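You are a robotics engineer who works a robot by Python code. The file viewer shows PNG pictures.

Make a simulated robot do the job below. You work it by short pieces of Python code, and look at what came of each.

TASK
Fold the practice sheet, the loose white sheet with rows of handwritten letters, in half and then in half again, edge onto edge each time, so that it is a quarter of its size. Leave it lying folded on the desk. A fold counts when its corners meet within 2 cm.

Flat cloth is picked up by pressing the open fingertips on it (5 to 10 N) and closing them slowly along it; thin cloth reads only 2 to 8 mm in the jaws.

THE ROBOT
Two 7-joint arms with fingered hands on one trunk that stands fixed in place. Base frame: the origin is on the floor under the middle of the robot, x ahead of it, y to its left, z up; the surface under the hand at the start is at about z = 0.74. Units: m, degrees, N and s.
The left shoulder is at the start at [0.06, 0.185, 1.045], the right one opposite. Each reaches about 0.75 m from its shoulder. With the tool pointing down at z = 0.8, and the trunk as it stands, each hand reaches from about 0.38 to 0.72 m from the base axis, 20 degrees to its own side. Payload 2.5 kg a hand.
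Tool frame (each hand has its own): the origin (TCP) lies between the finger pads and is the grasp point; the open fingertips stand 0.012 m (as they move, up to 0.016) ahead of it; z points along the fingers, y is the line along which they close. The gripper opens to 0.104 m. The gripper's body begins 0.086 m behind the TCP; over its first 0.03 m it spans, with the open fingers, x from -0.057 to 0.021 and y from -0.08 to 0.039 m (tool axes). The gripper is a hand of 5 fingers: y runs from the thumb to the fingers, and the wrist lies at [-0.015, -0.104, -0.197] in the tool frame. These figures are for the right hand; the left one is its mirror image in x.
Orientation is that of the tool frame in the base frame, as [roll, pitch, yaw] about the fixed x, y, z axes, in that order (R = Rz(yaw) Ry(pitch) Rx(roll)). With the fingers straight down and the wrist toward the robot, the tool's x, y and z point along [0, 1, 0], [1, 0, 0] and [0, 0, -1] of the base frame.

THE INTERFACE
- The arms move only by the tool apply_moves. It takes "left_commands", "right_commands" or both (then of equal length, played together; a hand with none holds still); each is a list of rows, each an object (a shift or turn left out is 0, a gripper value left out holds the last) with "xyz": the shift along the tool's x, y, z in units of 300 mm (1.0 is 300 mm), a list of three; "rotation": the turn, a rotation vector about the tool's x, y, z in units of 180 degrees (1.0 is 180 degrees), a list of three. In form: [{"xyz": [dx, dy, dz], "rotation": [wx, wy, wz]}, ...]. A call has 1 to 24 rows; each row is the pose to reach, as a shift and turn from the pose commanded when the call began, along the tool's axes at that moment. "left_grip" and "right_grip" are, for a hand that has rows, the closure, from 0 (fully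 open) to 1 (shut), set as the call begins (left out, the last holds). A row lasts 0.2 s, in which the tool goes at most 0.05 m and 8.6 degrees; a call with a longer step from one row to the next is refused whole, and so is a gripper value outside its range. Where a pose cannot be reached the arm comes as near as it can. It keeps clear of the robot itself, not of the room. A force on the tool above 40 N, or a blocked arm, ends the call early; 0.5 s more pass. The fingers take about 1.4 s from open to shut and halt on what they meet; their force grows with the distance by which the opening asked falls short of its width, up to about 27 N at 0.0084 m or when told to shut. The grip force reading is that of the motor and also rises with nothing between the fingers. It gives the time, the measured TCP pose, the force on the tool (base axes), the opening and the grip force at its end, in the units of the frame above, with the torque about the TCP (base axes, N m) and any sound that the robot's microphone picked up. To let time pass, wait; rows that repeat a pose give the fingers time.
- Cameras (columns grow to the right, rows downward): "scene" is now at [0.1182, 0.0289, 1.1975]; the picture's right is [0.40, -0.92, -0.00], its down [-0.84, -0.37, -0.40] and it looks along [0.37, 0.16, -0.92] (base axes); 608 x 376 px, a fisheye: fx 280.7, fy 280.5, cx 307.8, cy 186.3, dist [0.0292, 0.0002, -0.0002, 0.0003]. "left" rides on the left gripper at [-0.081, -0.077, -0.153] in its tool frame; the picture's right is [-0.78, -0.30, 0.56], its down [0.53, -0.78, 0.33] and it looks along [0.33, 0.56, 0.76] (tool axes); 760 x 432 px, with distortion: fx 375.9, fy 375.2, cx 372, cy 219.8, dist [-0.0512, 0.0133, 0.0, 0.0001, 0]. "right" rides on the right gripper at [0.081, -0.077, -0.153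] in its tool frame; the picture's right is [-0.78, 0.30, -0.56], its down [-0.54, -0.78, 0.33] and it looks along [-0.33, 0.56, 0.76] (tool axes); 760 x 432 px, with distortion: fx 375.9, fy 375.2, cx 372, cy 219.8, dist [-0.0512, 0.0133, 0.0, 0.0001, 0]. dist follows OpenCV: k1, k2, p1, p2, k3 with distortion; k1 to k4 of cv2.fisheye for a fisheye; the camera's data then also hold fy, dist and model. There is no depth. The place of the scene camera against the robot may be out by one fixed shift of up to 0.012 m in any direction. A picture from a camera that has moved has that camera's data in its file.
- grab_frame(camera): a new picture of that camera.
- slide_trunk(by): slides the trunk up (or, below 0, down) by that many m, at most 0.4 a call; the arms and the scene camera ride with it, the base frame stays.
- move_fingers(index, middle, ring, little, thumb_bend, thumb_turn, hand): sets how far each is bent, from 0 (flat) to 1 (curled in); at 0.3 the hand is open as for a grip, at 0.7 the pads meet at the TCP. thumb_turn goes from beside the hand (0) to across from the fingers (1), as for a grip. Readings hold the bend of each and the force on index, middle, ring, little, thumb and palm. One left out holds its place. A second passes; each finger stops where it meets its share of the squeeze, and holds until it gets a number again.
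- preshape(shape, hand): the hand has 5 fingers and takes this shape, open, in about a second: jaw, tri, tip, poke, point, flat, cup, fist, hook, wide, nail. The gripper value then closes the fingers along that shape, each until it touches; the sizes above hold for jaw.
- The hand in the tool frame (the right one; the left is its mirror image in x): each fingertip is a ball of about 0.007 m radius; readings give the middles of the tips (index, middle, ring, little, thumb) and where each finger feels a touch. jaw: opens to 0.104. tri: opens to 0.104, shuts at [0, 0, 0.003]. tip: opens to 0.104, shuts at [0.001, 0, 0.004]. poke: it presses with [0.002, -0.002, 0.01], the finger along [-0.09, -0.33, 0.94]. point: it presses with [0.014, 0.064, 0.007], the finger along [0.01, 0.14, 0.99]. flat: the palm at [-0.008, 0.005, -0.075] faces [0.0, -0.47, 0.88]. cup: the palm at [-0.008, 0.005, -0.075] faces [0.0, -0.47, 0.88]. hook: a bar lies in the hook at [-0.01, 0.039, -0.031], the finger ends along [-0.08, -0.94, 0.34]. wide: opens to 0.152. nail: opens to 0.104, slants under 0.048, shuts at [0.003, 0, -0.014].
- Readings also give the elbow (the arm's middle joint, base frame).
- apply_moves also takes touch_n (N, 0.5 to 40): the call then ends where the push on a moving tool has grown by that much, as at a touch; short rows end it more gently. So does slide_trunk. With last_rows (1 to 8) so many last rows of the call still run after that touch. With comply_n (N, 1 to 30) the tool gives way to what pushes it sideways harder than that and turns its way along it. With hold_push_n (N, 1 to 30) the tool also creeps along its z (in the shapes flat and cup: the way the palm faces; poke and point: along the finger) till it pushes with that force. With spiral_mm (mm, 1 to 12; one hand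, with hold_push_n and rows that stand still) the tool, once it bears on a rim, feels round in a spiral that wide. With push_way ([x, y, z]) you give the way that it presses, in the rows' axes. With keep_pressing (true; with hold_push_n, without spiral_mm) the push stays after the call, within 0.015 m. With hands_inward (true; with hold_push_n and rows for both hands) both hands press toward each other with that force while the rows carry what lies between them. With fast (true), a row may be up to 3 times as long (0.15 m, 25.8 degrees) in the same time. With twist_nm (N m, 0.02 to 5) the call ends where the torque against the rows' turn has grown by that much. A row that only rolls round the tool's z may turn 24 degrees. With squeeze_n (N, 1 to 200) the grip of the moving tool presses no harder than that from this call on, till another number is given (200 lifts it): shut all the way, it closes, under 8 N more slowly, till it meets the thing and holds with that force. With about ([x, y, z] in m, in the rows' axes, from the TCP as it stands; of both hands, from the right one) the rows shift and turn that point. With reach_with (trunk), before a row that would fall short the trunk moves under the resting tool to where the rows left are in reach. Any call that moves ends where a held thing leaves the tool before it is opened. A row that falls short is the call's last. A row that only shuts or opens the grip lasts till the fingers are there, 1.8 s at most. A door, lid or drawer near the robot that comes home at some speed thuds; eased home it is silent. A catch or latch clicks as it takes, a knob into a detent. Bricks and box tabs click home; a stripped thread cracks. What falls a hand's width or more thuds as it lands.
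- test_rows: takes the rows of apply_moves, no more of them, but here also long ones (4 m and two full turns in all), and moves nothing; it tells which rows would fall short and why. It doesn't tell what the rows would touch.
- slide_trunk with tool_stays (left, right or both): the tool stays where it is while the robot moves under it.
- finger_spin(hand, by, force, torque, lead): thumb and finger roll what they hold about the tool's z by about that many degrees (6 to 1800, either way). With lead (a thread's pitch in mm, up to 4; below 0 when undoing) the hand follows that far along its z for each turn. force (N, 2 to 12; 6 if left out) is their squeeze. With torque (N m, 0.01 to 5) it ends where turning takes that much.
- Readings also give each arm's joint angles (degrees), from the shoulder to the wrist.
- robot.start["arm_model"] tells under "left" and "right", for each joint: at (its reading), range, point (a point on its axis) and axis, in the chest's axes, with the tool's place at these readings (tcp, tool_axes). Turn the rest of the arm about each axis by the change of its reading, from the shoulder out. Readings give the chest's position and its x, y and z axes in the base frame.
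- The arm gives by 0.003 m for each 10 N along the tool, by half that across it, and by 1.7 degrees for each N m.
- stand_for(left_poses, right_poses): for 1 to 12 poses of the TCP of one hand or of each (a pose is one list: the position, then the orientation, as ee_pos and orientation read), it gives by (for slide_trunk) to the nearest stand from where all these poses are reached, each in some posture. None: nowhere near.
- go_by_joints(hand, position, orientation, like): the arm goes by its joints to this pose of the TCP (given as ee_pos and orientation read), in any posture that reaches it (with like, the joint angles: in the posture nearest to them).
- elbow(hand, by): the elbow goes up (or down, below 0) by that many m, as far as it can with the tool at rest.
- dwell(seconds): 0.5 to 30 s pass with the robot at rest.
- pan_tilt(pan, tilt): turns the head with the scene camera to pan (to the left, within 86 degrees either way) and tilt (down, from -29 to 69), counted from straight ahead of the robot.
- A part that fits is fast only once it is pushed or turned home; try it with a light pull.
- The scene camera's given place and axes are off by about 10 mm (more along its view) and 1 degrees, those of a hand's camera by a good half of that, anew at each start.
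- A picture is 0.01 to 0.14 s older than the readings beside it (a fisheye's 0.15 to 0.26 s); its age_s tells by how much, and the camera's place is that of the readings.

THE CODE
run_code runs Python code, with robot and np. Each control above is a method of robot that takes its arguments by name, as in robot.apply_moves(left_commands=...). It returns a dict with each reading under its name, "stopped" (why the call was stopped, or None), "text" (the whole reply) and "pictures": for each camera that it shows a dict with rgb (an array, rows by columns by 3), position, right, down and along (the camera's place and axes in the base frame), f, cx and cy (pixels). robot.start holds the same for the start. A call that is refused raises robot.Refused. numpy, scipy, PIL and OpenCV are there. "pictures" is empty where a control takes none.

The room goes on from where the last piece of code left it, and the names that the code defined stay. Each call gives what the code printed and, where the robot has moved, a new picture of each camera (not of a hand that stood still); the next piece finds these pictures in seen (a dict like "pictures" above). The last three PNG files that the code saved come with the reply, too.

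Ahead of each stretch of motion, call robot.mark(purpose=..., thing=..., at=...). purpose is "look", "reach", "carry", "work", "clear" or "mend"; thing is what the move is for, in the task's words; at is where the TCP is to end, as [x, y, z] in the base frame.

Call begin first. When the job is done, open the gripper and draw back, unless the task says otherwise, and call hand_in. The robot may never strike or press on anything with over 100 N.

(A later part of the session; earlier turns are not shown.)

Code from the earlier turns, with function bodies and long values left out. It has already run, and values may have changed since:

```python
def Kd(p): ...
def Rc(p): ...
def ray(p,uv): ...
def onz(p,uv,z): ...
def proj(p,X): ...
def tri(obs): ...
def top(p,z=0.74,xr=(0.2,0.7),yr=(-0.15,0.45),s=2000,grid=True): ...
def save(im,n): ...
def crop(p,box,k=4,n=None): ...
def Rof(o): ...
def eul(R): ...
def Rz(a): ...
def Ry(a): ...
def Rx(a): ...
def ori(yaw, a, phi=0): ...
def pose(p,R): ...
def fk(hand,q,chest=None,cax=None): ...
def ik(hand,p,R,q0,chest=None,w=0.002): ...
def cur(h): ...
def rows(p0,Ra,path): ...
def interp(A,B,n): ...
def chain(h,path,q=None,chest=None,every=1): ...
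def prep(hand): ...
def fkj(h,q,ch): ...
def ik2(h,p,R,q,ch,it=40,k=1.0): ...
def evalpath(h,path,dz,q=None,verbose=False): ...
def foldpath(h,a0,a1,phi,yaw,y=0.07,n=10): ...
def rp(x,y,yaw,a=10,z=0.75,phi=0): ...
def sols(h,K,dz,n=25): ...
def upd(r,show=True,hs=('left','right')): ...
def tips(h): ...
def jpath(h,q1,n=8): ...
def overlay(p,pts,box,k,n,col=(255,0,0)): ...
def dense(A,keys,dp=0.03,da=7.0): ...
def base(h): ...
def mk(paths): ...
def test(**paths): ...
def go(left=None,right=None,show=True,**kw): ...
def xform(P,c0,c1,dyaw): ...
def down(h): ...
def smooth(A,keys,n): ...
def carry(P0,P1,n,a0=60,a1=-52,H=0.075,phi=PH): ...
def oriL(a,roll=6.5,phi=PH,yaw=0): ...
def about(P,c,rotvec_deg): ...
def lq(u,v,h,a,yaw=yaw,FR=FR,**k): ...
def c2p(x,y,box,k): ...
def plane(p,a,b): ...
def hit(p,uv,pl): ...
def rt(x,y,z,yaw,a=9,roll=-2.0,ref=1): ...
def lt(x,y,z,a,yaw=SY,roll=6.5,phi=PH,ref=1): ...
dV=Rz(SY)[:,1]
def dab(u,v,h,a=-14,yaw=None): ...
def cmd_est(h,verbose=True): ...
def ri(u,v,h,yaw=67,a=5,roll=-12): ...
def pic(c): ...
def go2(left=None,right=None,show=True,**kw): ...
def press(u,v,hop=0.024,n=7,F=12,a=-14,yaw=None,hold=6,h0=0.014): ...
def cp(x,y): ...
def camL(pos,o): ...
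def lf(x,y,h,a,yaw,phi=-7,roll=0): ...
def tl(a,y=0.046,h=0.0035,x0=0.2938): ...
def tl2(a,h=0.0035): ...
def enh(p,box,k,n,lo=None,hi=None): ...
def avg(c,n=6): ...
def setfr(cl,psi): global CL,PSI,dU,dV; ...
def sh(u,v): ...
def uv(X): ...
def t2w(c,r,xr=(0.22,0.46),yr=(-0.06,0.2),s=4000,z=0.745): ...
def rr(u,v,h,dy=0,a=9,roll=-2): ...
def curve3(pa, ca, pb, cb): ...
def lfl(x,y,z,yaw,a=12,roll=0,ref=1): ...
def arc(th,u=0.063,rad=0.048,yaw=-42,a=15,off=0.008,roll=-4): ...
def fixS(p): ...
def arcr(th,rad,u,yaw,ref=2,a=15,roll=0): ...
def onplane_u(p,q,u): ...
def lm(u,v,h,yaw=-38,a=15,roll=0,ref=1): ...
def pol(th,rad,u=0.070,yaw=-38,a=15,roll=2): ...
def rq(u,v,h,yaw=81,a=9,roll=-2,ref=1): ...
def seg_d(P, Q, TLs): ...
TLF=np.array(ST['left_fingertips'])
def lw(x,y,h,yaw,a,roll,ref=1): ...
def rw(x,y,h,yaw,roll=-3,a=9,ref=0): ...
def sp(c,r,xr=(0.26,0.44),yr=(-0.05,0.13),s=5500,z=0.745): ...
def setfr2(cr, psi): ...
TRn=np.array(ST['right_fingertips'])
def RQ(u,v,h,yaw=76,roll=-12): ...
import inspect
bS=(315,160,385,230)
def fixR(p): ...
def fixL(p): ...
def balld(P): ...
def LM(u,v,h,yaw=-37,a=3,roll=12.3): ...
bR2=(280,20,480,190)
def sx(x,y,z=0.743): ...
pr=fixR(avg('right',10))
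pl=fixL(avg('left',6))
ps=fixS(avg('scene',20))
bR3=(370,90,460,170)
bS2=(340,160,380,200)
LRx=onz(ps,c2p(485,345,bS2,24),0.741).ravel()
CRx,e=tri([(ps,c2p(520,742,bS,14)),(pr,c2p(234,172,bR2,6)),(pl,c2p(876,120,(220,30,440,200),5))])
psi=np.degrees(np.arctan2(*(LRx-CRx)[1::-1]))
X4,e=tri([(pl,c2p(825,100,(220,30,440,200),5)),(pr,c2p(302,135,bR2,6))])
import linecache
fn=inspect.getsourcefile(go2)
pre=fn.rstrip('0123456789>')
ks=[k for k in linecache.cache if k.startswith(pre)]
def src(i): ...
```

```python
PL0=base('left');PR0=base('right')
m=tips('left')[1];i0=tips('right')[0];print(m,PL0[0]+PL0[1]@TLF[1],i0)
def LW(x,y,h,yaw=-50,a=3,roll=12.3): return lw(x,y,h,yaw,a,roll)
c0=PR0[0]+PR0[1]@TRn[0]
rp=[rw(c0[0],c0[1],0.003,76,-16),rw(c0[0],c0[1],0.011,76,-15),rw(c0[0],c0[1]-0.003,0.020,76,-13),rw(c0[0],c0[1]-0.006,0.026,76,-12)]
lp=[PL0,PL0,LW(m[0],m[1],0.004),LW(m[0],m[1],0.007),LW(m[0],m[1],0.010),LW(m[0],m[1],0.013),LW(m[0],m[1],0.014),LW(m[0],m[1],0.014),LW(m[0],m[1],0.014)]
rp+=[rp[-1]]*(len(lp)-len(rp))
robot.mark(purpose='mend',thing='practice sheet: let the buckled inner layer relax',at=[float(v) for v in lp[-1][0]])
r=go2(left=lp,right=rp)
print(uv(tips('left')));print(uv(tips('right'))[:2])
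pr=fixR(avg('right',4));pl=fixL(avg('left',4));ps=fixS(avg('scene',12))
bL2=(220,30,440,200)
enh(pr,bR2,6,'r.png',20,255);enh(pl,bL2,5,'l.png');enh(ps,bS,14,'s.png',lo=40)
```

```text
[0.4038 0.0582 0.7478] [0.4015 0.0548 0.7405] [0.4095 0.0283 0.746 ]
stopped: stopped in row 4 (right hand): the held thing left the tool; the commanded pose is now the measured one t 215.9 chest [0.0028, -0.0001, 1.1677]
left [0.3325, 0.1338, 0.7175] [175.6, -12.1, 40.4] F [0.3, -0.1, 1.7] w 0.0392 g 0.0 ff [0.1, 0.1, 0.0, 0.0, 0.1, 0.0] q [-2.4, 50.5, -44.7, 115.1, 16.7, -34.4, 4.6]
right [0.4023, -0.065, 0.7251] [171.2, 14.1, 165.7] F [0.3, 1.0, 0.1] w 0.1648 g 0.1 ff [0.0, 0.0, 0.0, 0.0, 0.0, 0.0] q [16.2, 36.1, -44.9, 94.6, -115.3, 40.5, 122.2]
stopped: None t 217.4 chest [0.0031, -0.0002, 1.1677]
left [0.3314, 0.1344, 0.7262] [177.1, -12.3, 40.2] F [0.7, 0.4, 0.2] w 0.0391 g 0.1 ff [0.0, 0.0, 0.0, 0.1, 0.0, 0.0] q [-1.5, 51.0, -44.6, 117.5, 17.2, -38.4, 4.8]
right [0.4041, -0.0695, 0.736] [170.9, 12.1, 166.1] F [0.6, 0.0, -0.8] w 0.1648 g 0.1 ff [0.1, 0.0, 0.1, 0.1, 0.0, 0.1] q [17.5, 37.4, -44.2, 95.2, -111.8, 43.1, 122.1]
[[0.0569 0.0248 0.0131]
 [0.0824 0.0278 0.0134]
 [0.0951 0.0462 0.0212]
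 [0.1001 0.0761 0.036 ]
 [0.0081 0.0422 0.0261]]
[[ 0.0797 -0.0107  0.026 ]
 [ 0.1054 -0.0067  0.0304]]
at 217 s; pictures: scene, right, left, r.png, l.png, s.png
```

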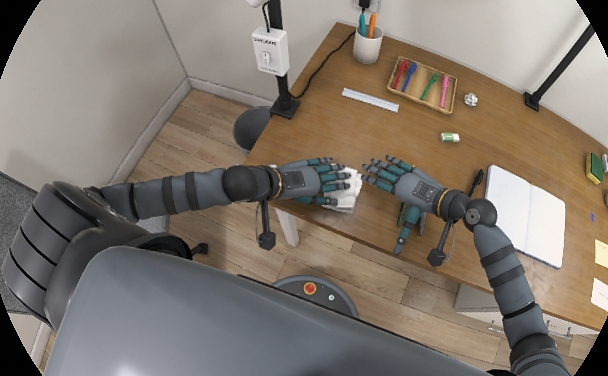

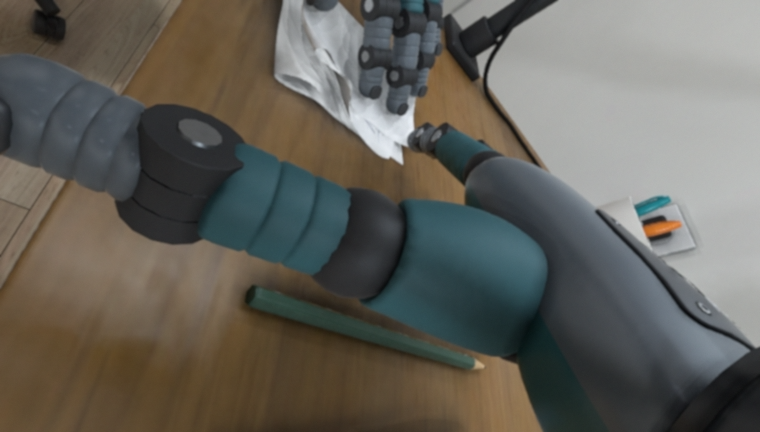

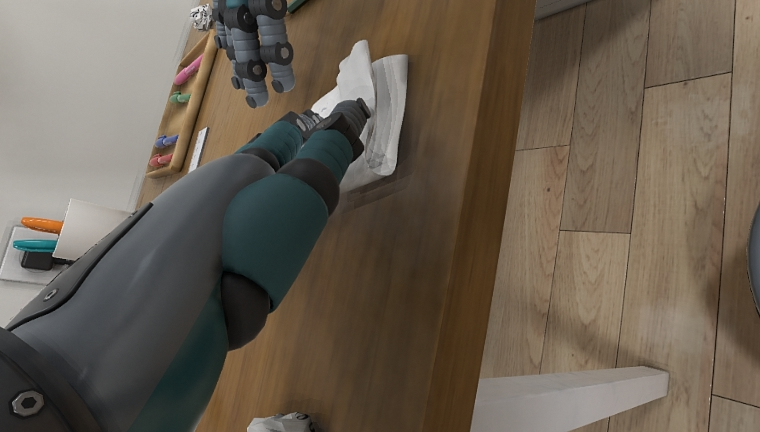

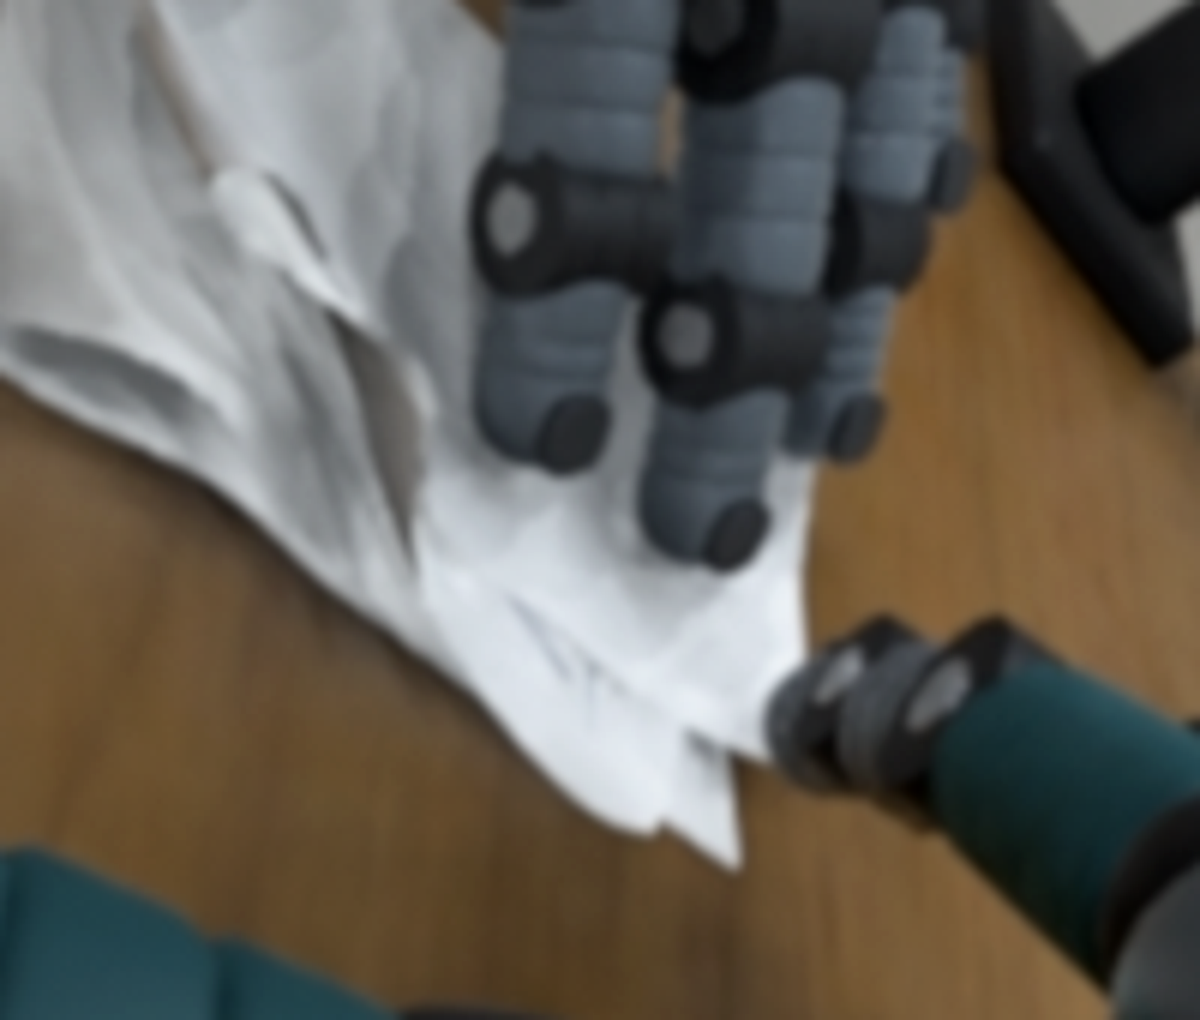

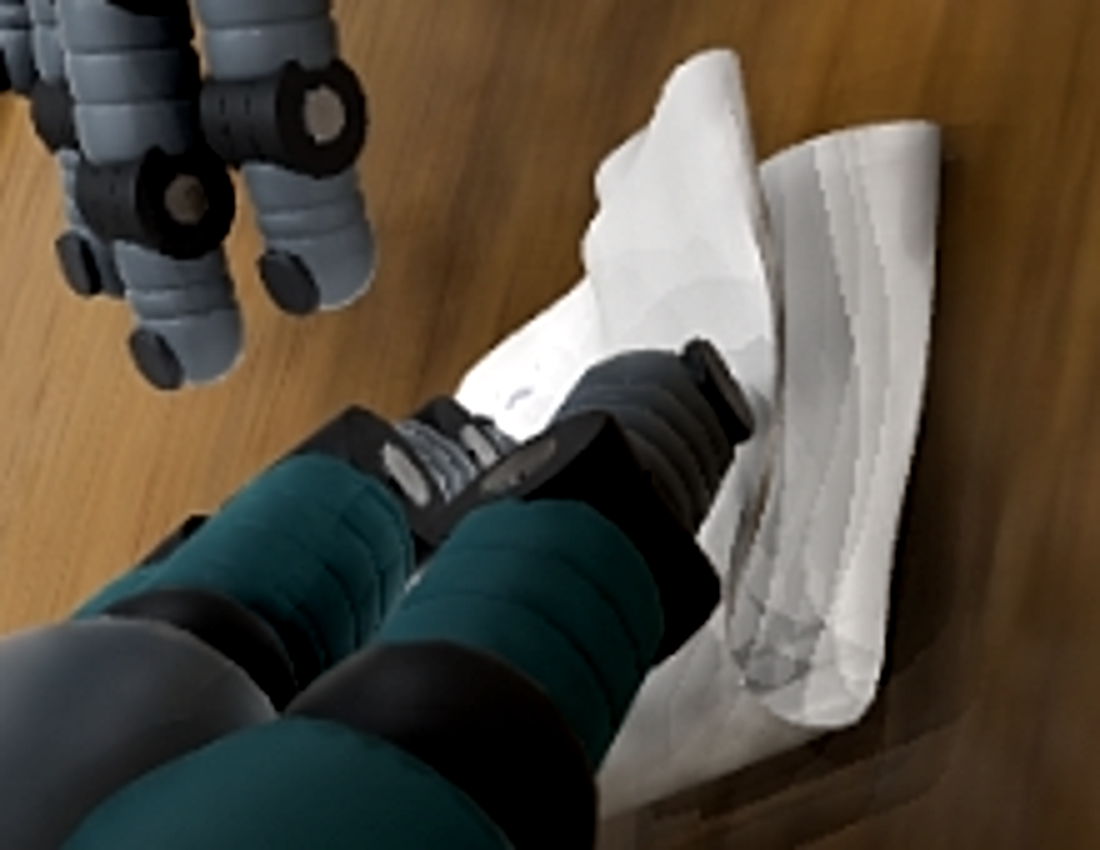

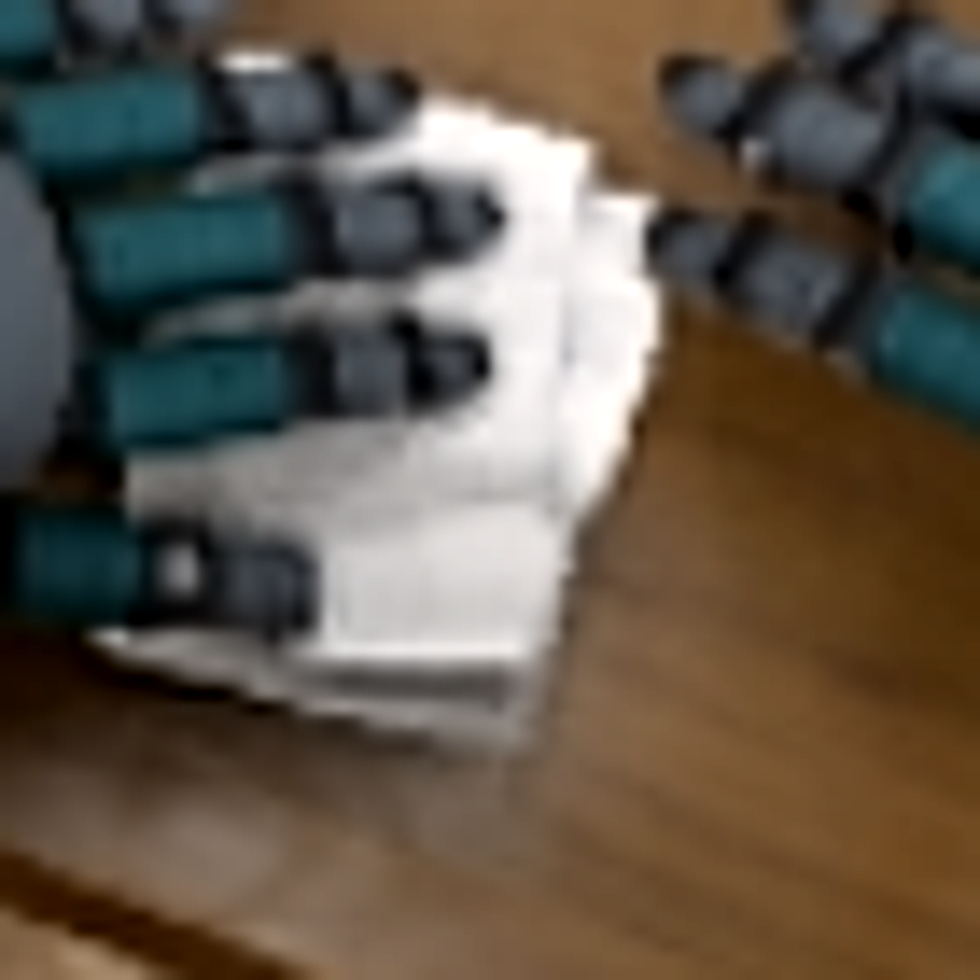

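```python
dv=np.r_[dV,0]
lp=[LW(m[0]+dv[0]*0.004*s,m[1]+dv[1]*0.004*s,0.014+0.022*s) for s in (0.15,0.35,0.55,0.75,0.9,1,1)]
robot.mark(purpose='mend',thing='practice sheet: let the buckled inner layer relax',at=[float(v) for v in lp[-1][0]])
r=go2(left=lp)
print(uv(tips('left')))
pr=fixR(avg('right',4));pl=fixL(avg('left',4));ps=fixS(avg('scene',12))
bR2=(250,0,470,190);bL2=(220,20,440,220)
enh(pr,bR2,5,'r.png',20,255);enh(pl,bL2,5,'l.png');enh(ps,bS,14,'s.png',lo=40)
```

```text
stopped: None t 218.9 chest [0.0032, -0.0002, 1.1677]
left [0.332, 0.1373, 0.7487] [177.2, -12.3, 40.2] F [-1.1, -0.3, -0.1] w 0.0391 g 0.2 ff [0.0, 0.0, 0.0, 0.1, 0.0, 0.0] q [-1.0, 54.1, -43.3, 122.3, 19.4, -41.1, 5.8]
[[0.0581 0.0275 0.0354]
 [0.0835 0.0306 0.0357]
 [0.0962 0.049  0.0435]
 [0.1012 0.0788 0.0583]
 [0.0092 0.0449 0.0485]]
at 219 s; pictures: scene, left, r.png, l.png, s.png
```

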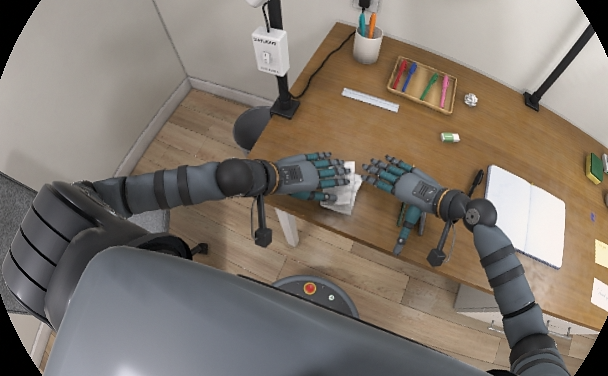

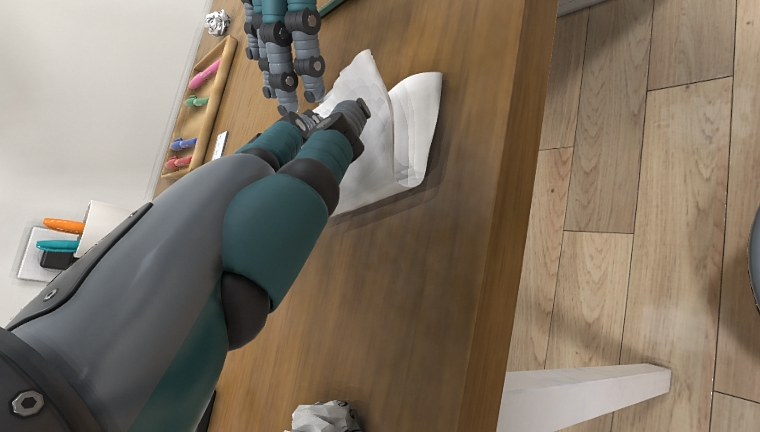

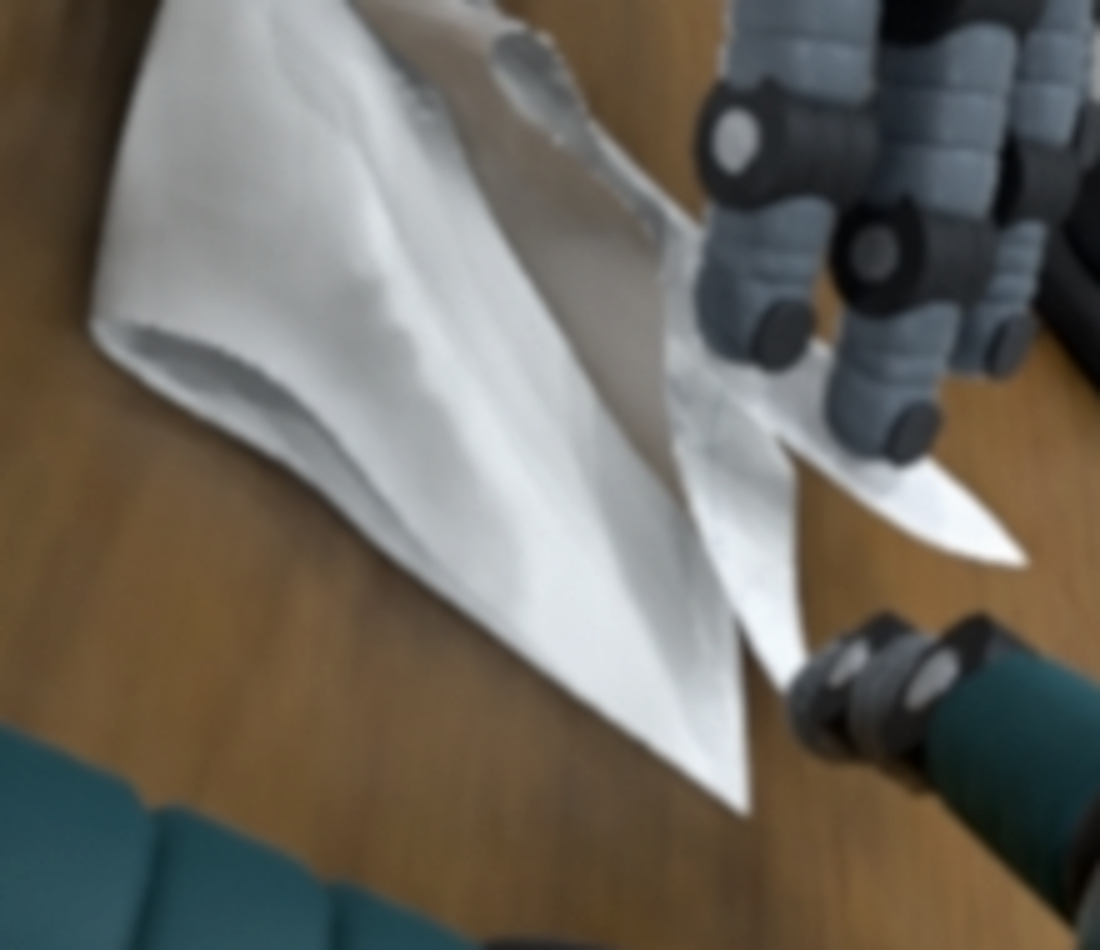

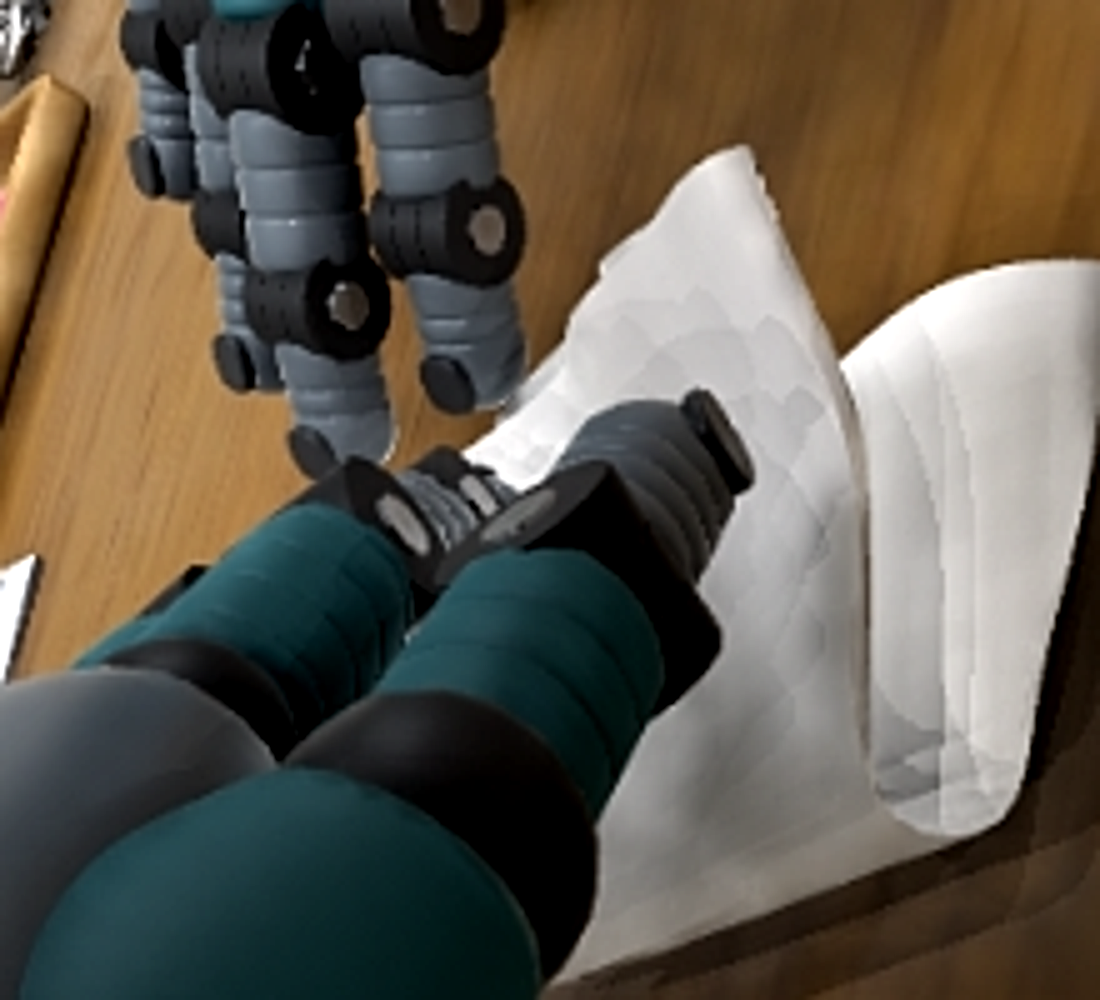

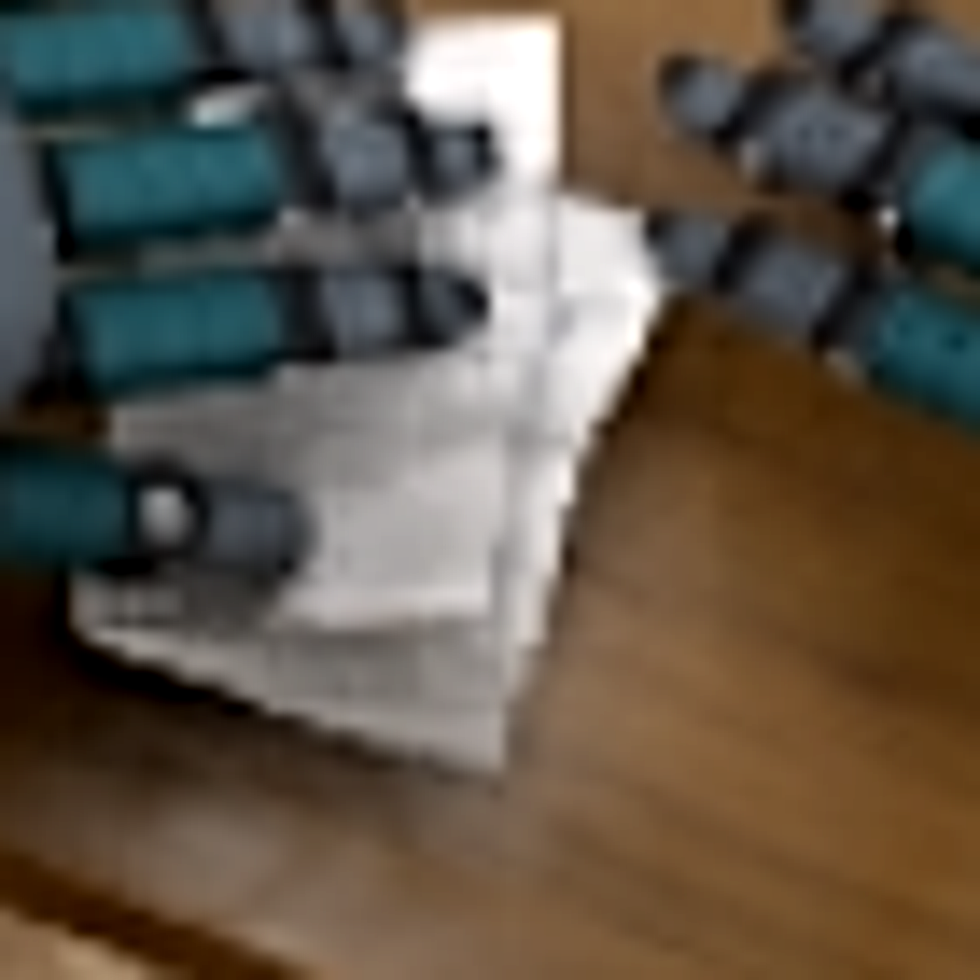

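```python
pr=fixR(avg('right',10));pl=fixL(avg('left',6));ps=fixS(avg('scene',24))
bR2=(260,0,470,175);bS3=(312,155,372,222)
enh(pr,bR2,6,'r.png',70,255);enh(ps,bS3,16,'s.png',90,255);enh(pl,(280,30,460,230),5,'l.png',60,255)
print(pr['position'],pl['position'],ps['position'])
```

```text
[ 0.2748 -0.1404  0.8541] [0.192  0.1316 0.8759] [0.1173 0.0285 1.321 ]
at 219 s; pictures: r.png, s.png, l.png
```

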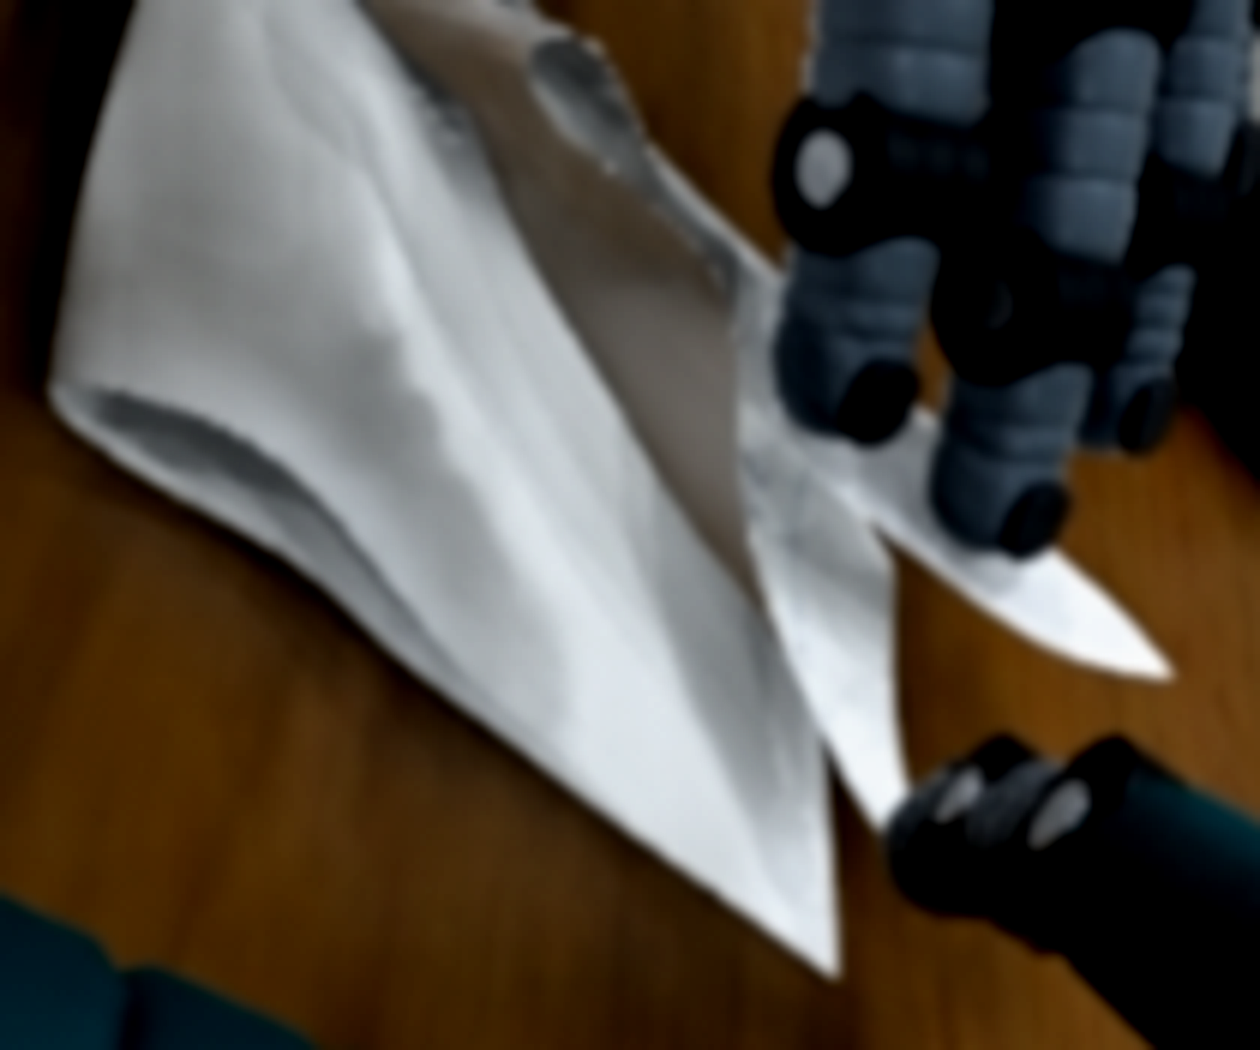

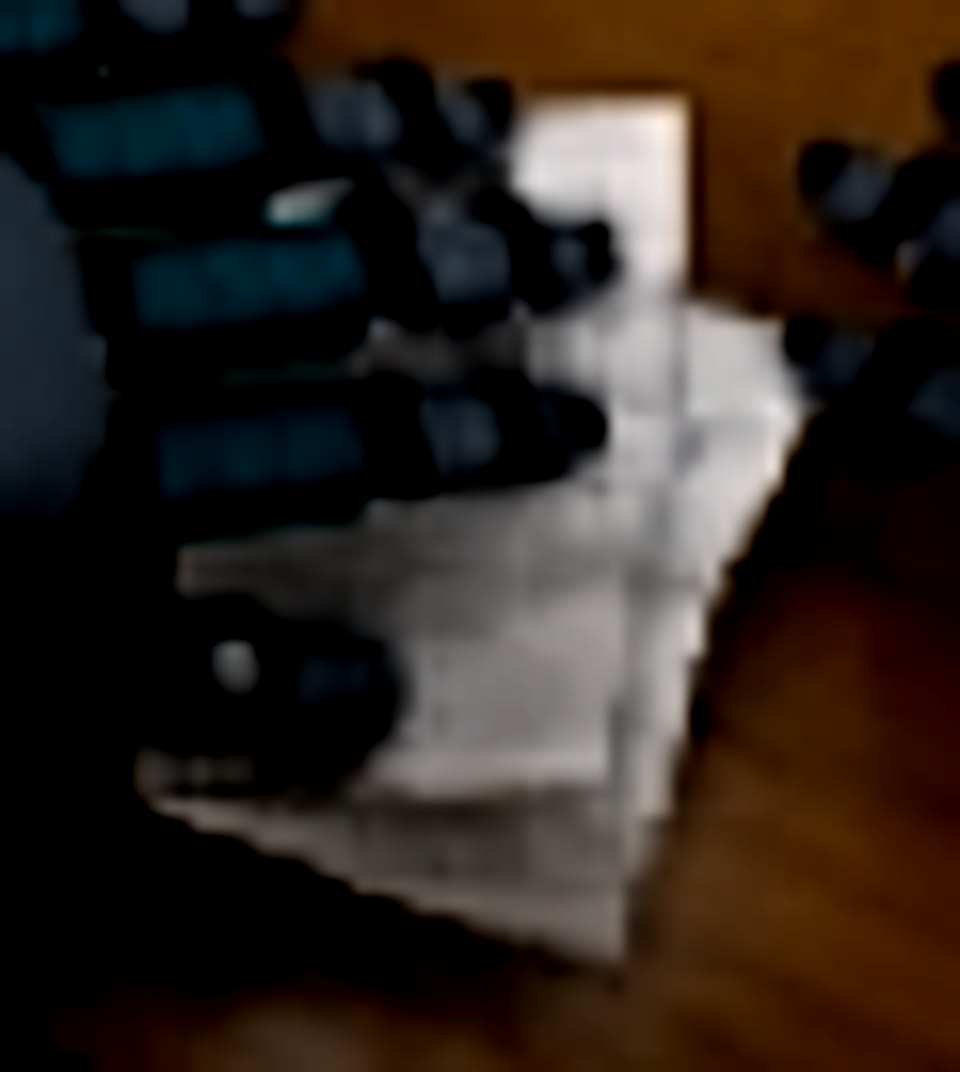

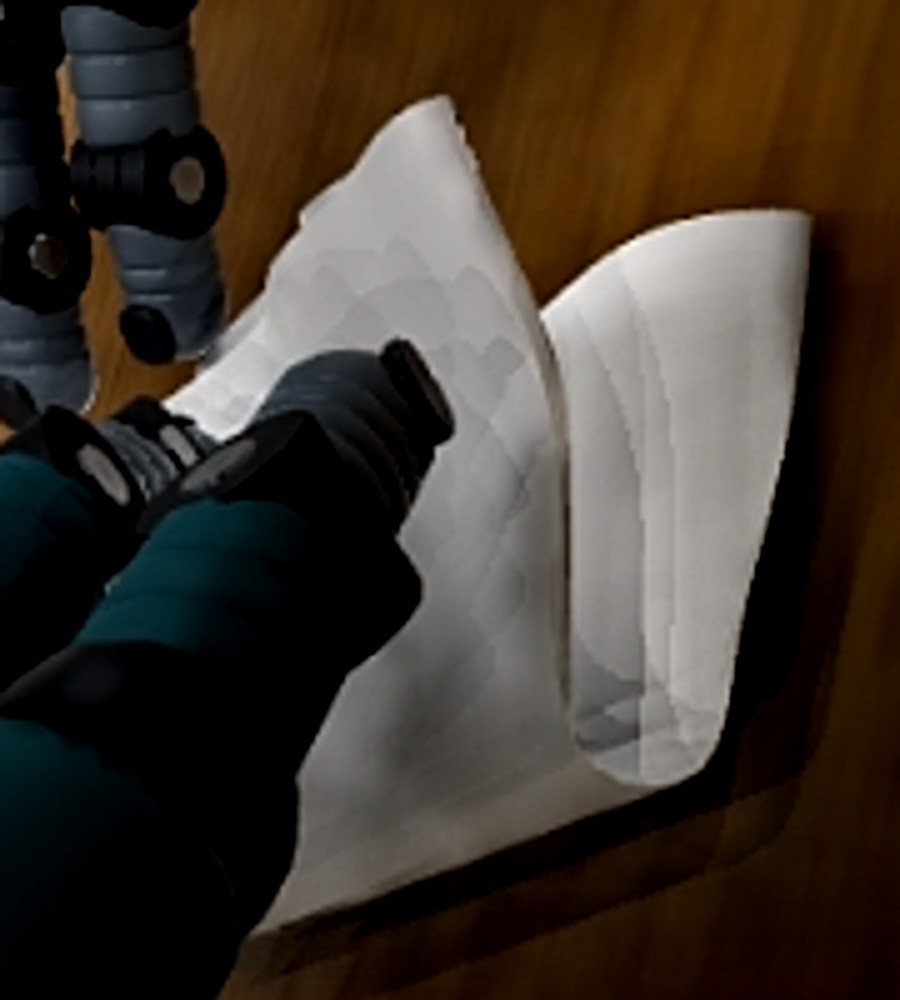

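```python
bL3=(280,30,460,230)
def T3(nm,r_=None,s_=None,l_=None):
    obs=[]
    if r_: obs.append((pr,c2p(*r_,bR2,6)))
    if s_: obs.append((ps,c2p(*s_,bS3,16)))
    if l_: obs.append((pl,c2p(*l_,bL3,5)))
    X,e=tri(obs);print(nm,X,uv(X),e);return X
CRx=T3('CR',(52,400),(622,962),(810,213))
CLx=T3('CL',(570,38),(605,778),(440,96))
LLx=T3('LL',(1176,678),(688,98))
LRx=onz(pr,c2p(838,978,bR2,6),0.741).ravel();print('LR',LRx,uv(LRx),(proj(ps,LRx)+0.5-bS3[:2])*16)
T3('kink',(733,275),None,(300,220))
T3('loop spine',None,(140,775),(640,785))
ci=[c2p(*q,bR2,6) for q in [(535,70),(605,165),(733,275),(737,450),(760,570),(820,730),(885,830),(912,860)]]
cs=[c2p(*q,bS3,16) for q in [(605,778),(620,700),(640,600),(720,590),(770,500),(810,410),(850,330)]]
C=curve3(pr,ci,ps,cs);print(np.c_[uv(C[:,:3]),C[:,3]])
co=[c2p(*q,bR2,6) for q in [(600,45),(650,150),(780,280),(875,525),(1000,620),(1090,665),(1176,678)]]
cs=[c2p(*q,bS3,16) for q in [(605,778),(622,600),(660,500),(680,350),(690,200),(688,98)]]
C=curve3(pr,co,ps,cs);print(np.c_[uv(C[:,:3]),C[:,3]])
```

```text
CR [0.3204 0.0184 0.74  ] [[-0.0056  0.0024  0.    ]] [array([-2. ,  1.4]), array([-0.5,  0.4]), array([-3.8, -0.6])]
CL [0.3282 0.0292 0.7858] [[0.0038 0.0118 0.0458]] [array([-7.3, -0. ]), array([ 0.1, -0.2]), array([-6.1, -0.7])]
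LL [0.428  0.0525 0.7826] [[0.106  0.0191 0.0426]] [array([-1.5, -1.1]), array([ 0.4, -0.4])]
LR [0.4246 0.0298 0.741 ] [[ 0.0991 -0.0027  0.001 ]] [[789.0681 304.8161]]
kink [0.353  0.0327 0.782 ] [[0.0288 0.0113 0.042 ]] [array([-4.8,  0.7]), array([-4.5, -0.8])]
loop spine [0.3166 0.0871 0.7501] [[0.0015 0.0708 0.0101]] [array([0.2, 0.3]), array([-1.,  1.])]
[[ 0.0062  0.012   0.0445  0.0036]
 [ 0.0158  0.0121  0.0429  0.0702]
 [ 0.0299  0.011   0.0441  0.031 ]
 [ 0.0371  0.0016  0.0377  0.0835]
 [ 0.0469 -0.001   0.032   0.093 ]
 [ 0.0634 -0.0048  0.0255  0.0045]
 [ 0.0765 -0.0077  0.023   0.0655]
 [ 0.081  -0.0088  0.0229  0.0257]]
[[0.0086 0.0129 0.0489 0.0496]
 [0.0182 0.0136 0.0456 0.0215]
 [0.0349 0.0137 0.0454 0.0198]
 [0.0617 0.0128 0.0355 0.1029]
 [0.0828 0.0151 0.0359 0.0634]
 [0.0976 0.0175 0.0379 0.0135]
 [0.106  0.0191 0.0426 3.6977]]
at 219 s; pictures: none, as the robot has not moved
```

```python
rp=[RQ(0.079,-0.016,0.028),RQ(0.077,-0.025,0.028),RQ(0.074,-0.033,0.027,76,-10),RQ(0.072,-0.036,0.026,76,-9)]
rp+=[rp[-1]]
robot.mark(purpose='mend',thing='practice sheet: free the caught inner corner',at=[float(v) for v in rp[-1][0]])
r=go2(right=rp)
pr=fixR(avg('right',6));pl=fixL(avg('left',4));ps=fixS(avg('scene',16))
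bR2=(230,0,440,175)
enh(pr,bR2,6,'r.png',40,255);enh(ps,bS3,16,'s.png',60,255);enh(pl,(260,30,460,230),5,'l.png',40,255)
```

```text
stopped: stopped in row 3 (right hand): the held thing left the tool; the commanded pose is now the measured one t 219.9 chest [0.0032, -0.0, 1.1677]
right [0.4032, -0.0768, 0.738] [170.9, 12.0, 166.1] F [1.7, -0.8, 0.1] w 0.1648 g 0.0 ff [0.1, 0.1, 0.1, 0.0, 0.0, 0.1] q [17.2, 38.6, -43.5, 95.5, -110.1, 43.2, 120.9]
stopped: None t 220.8 chest [0.0032, -0.0003, 1.1677]
right [0.3988, -0.0972, 0.7341] [170.8, 9.0, 166.1] F [0.2, -0.5, -0.1] w 0.1648 g 0.2 ff [0.0, 0.1, 0.0, 0.0, 0.0, 0.0] q [17.0, 40.9, -42.2, 93.5, -102.9, 45.0, 116.3]
at 221 s; pictures: scene, right, r.png, s.png, l.png
```

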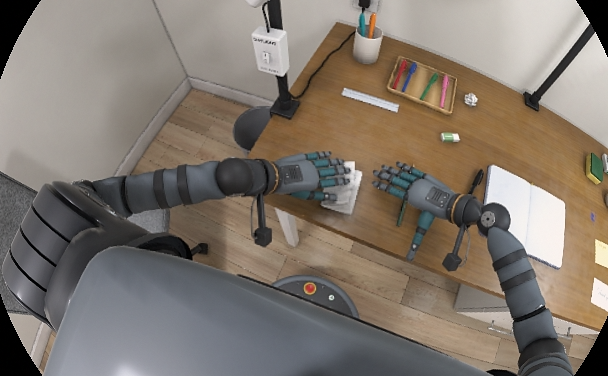

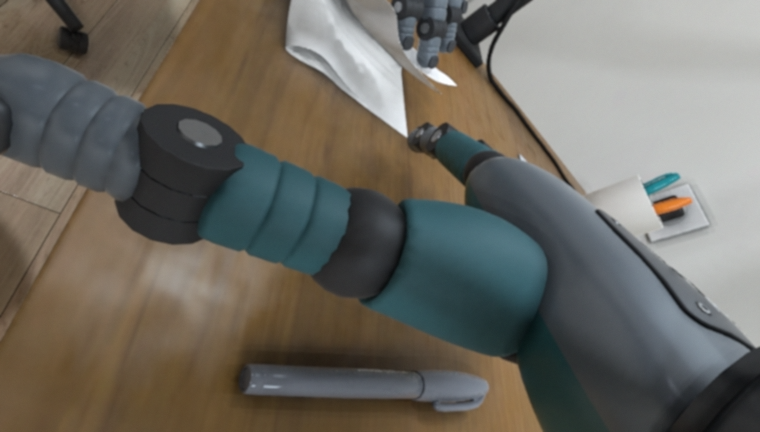

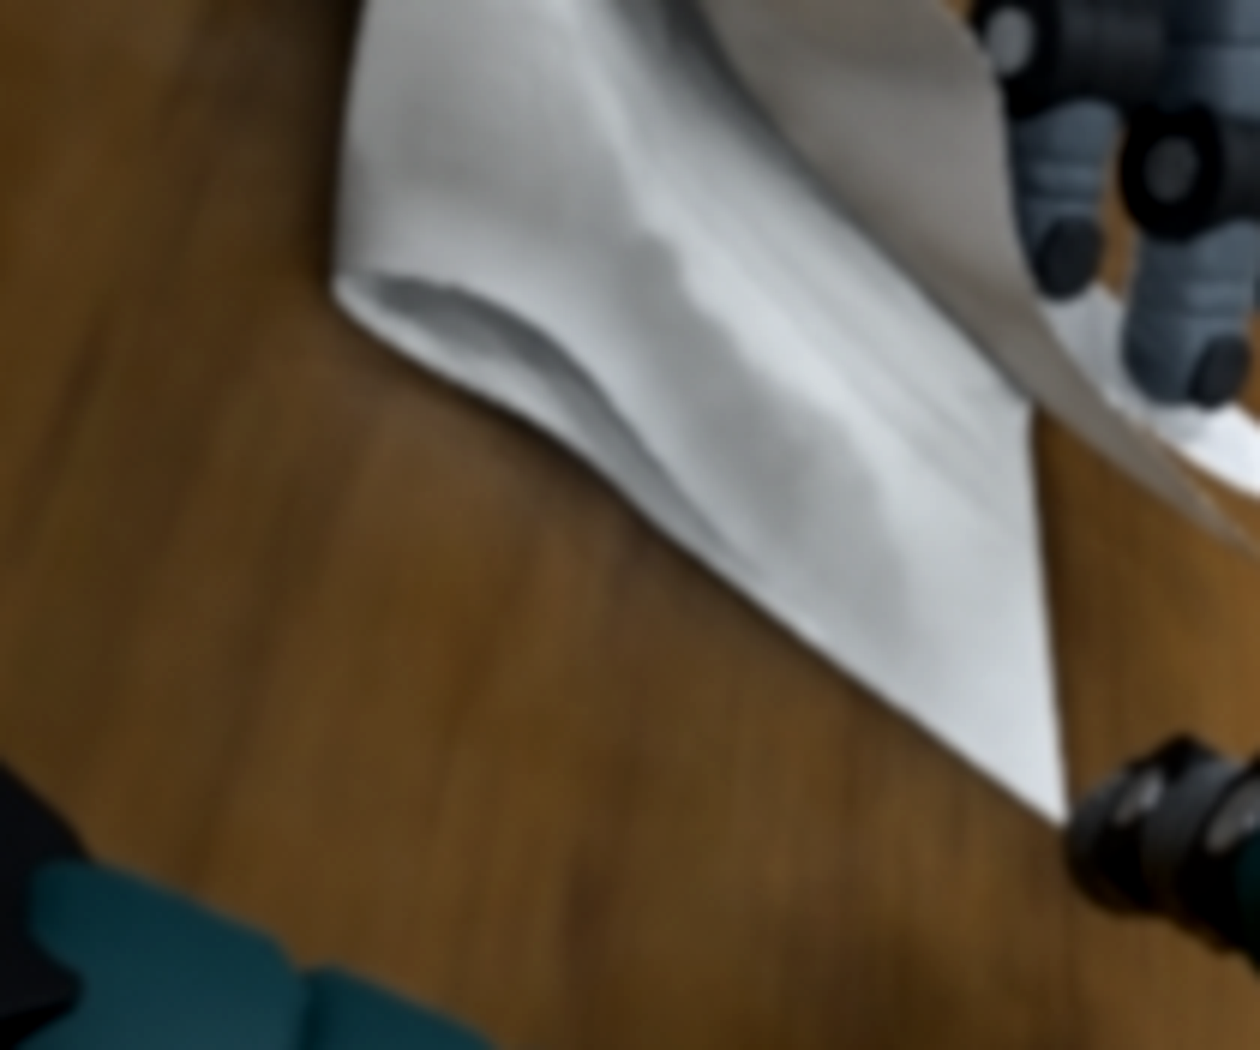

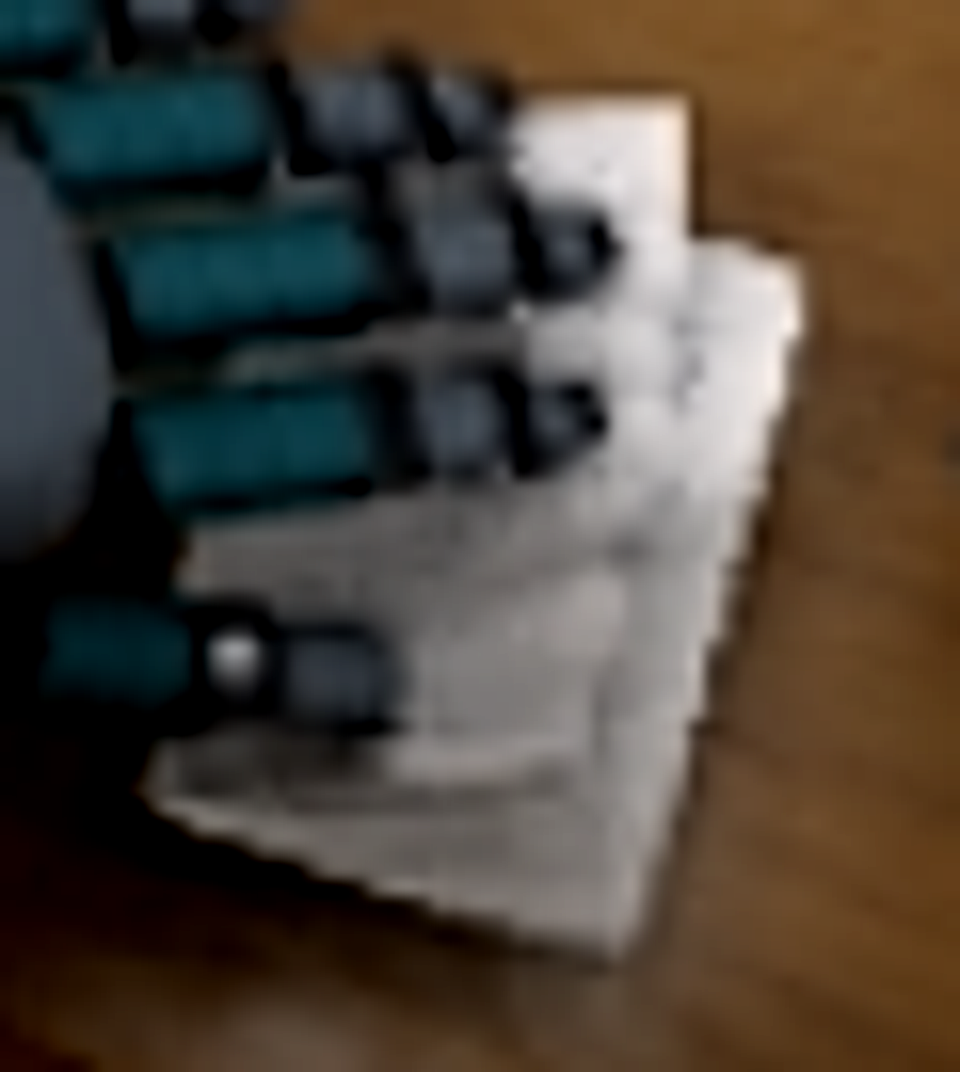

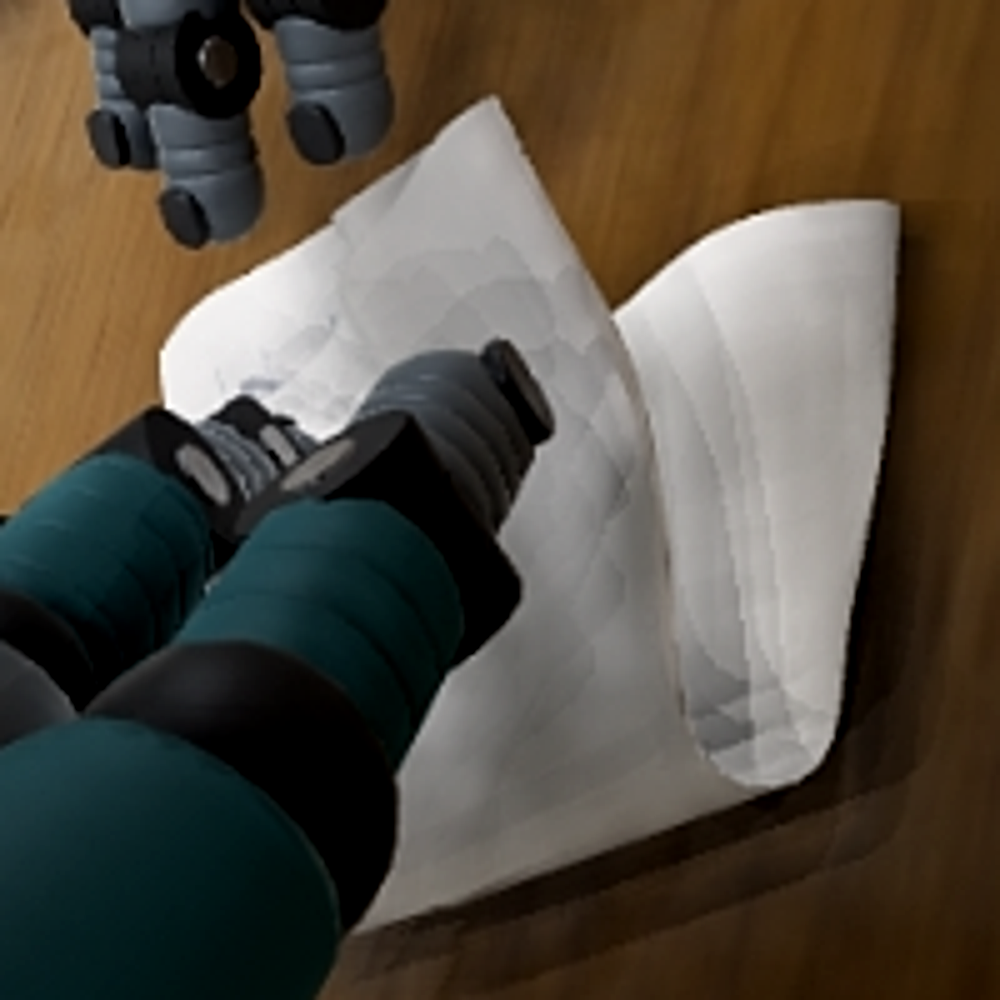

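```python
pr=fixR(avg('right',12))
bR2=(320,0,470,100)
enh(pr,bR2,8,'r.png',40,255);enh(pl,(280,35,400,135),10,'l.png',120,255)
```

```text
at 221 s; pictures: r.png, l.png
```

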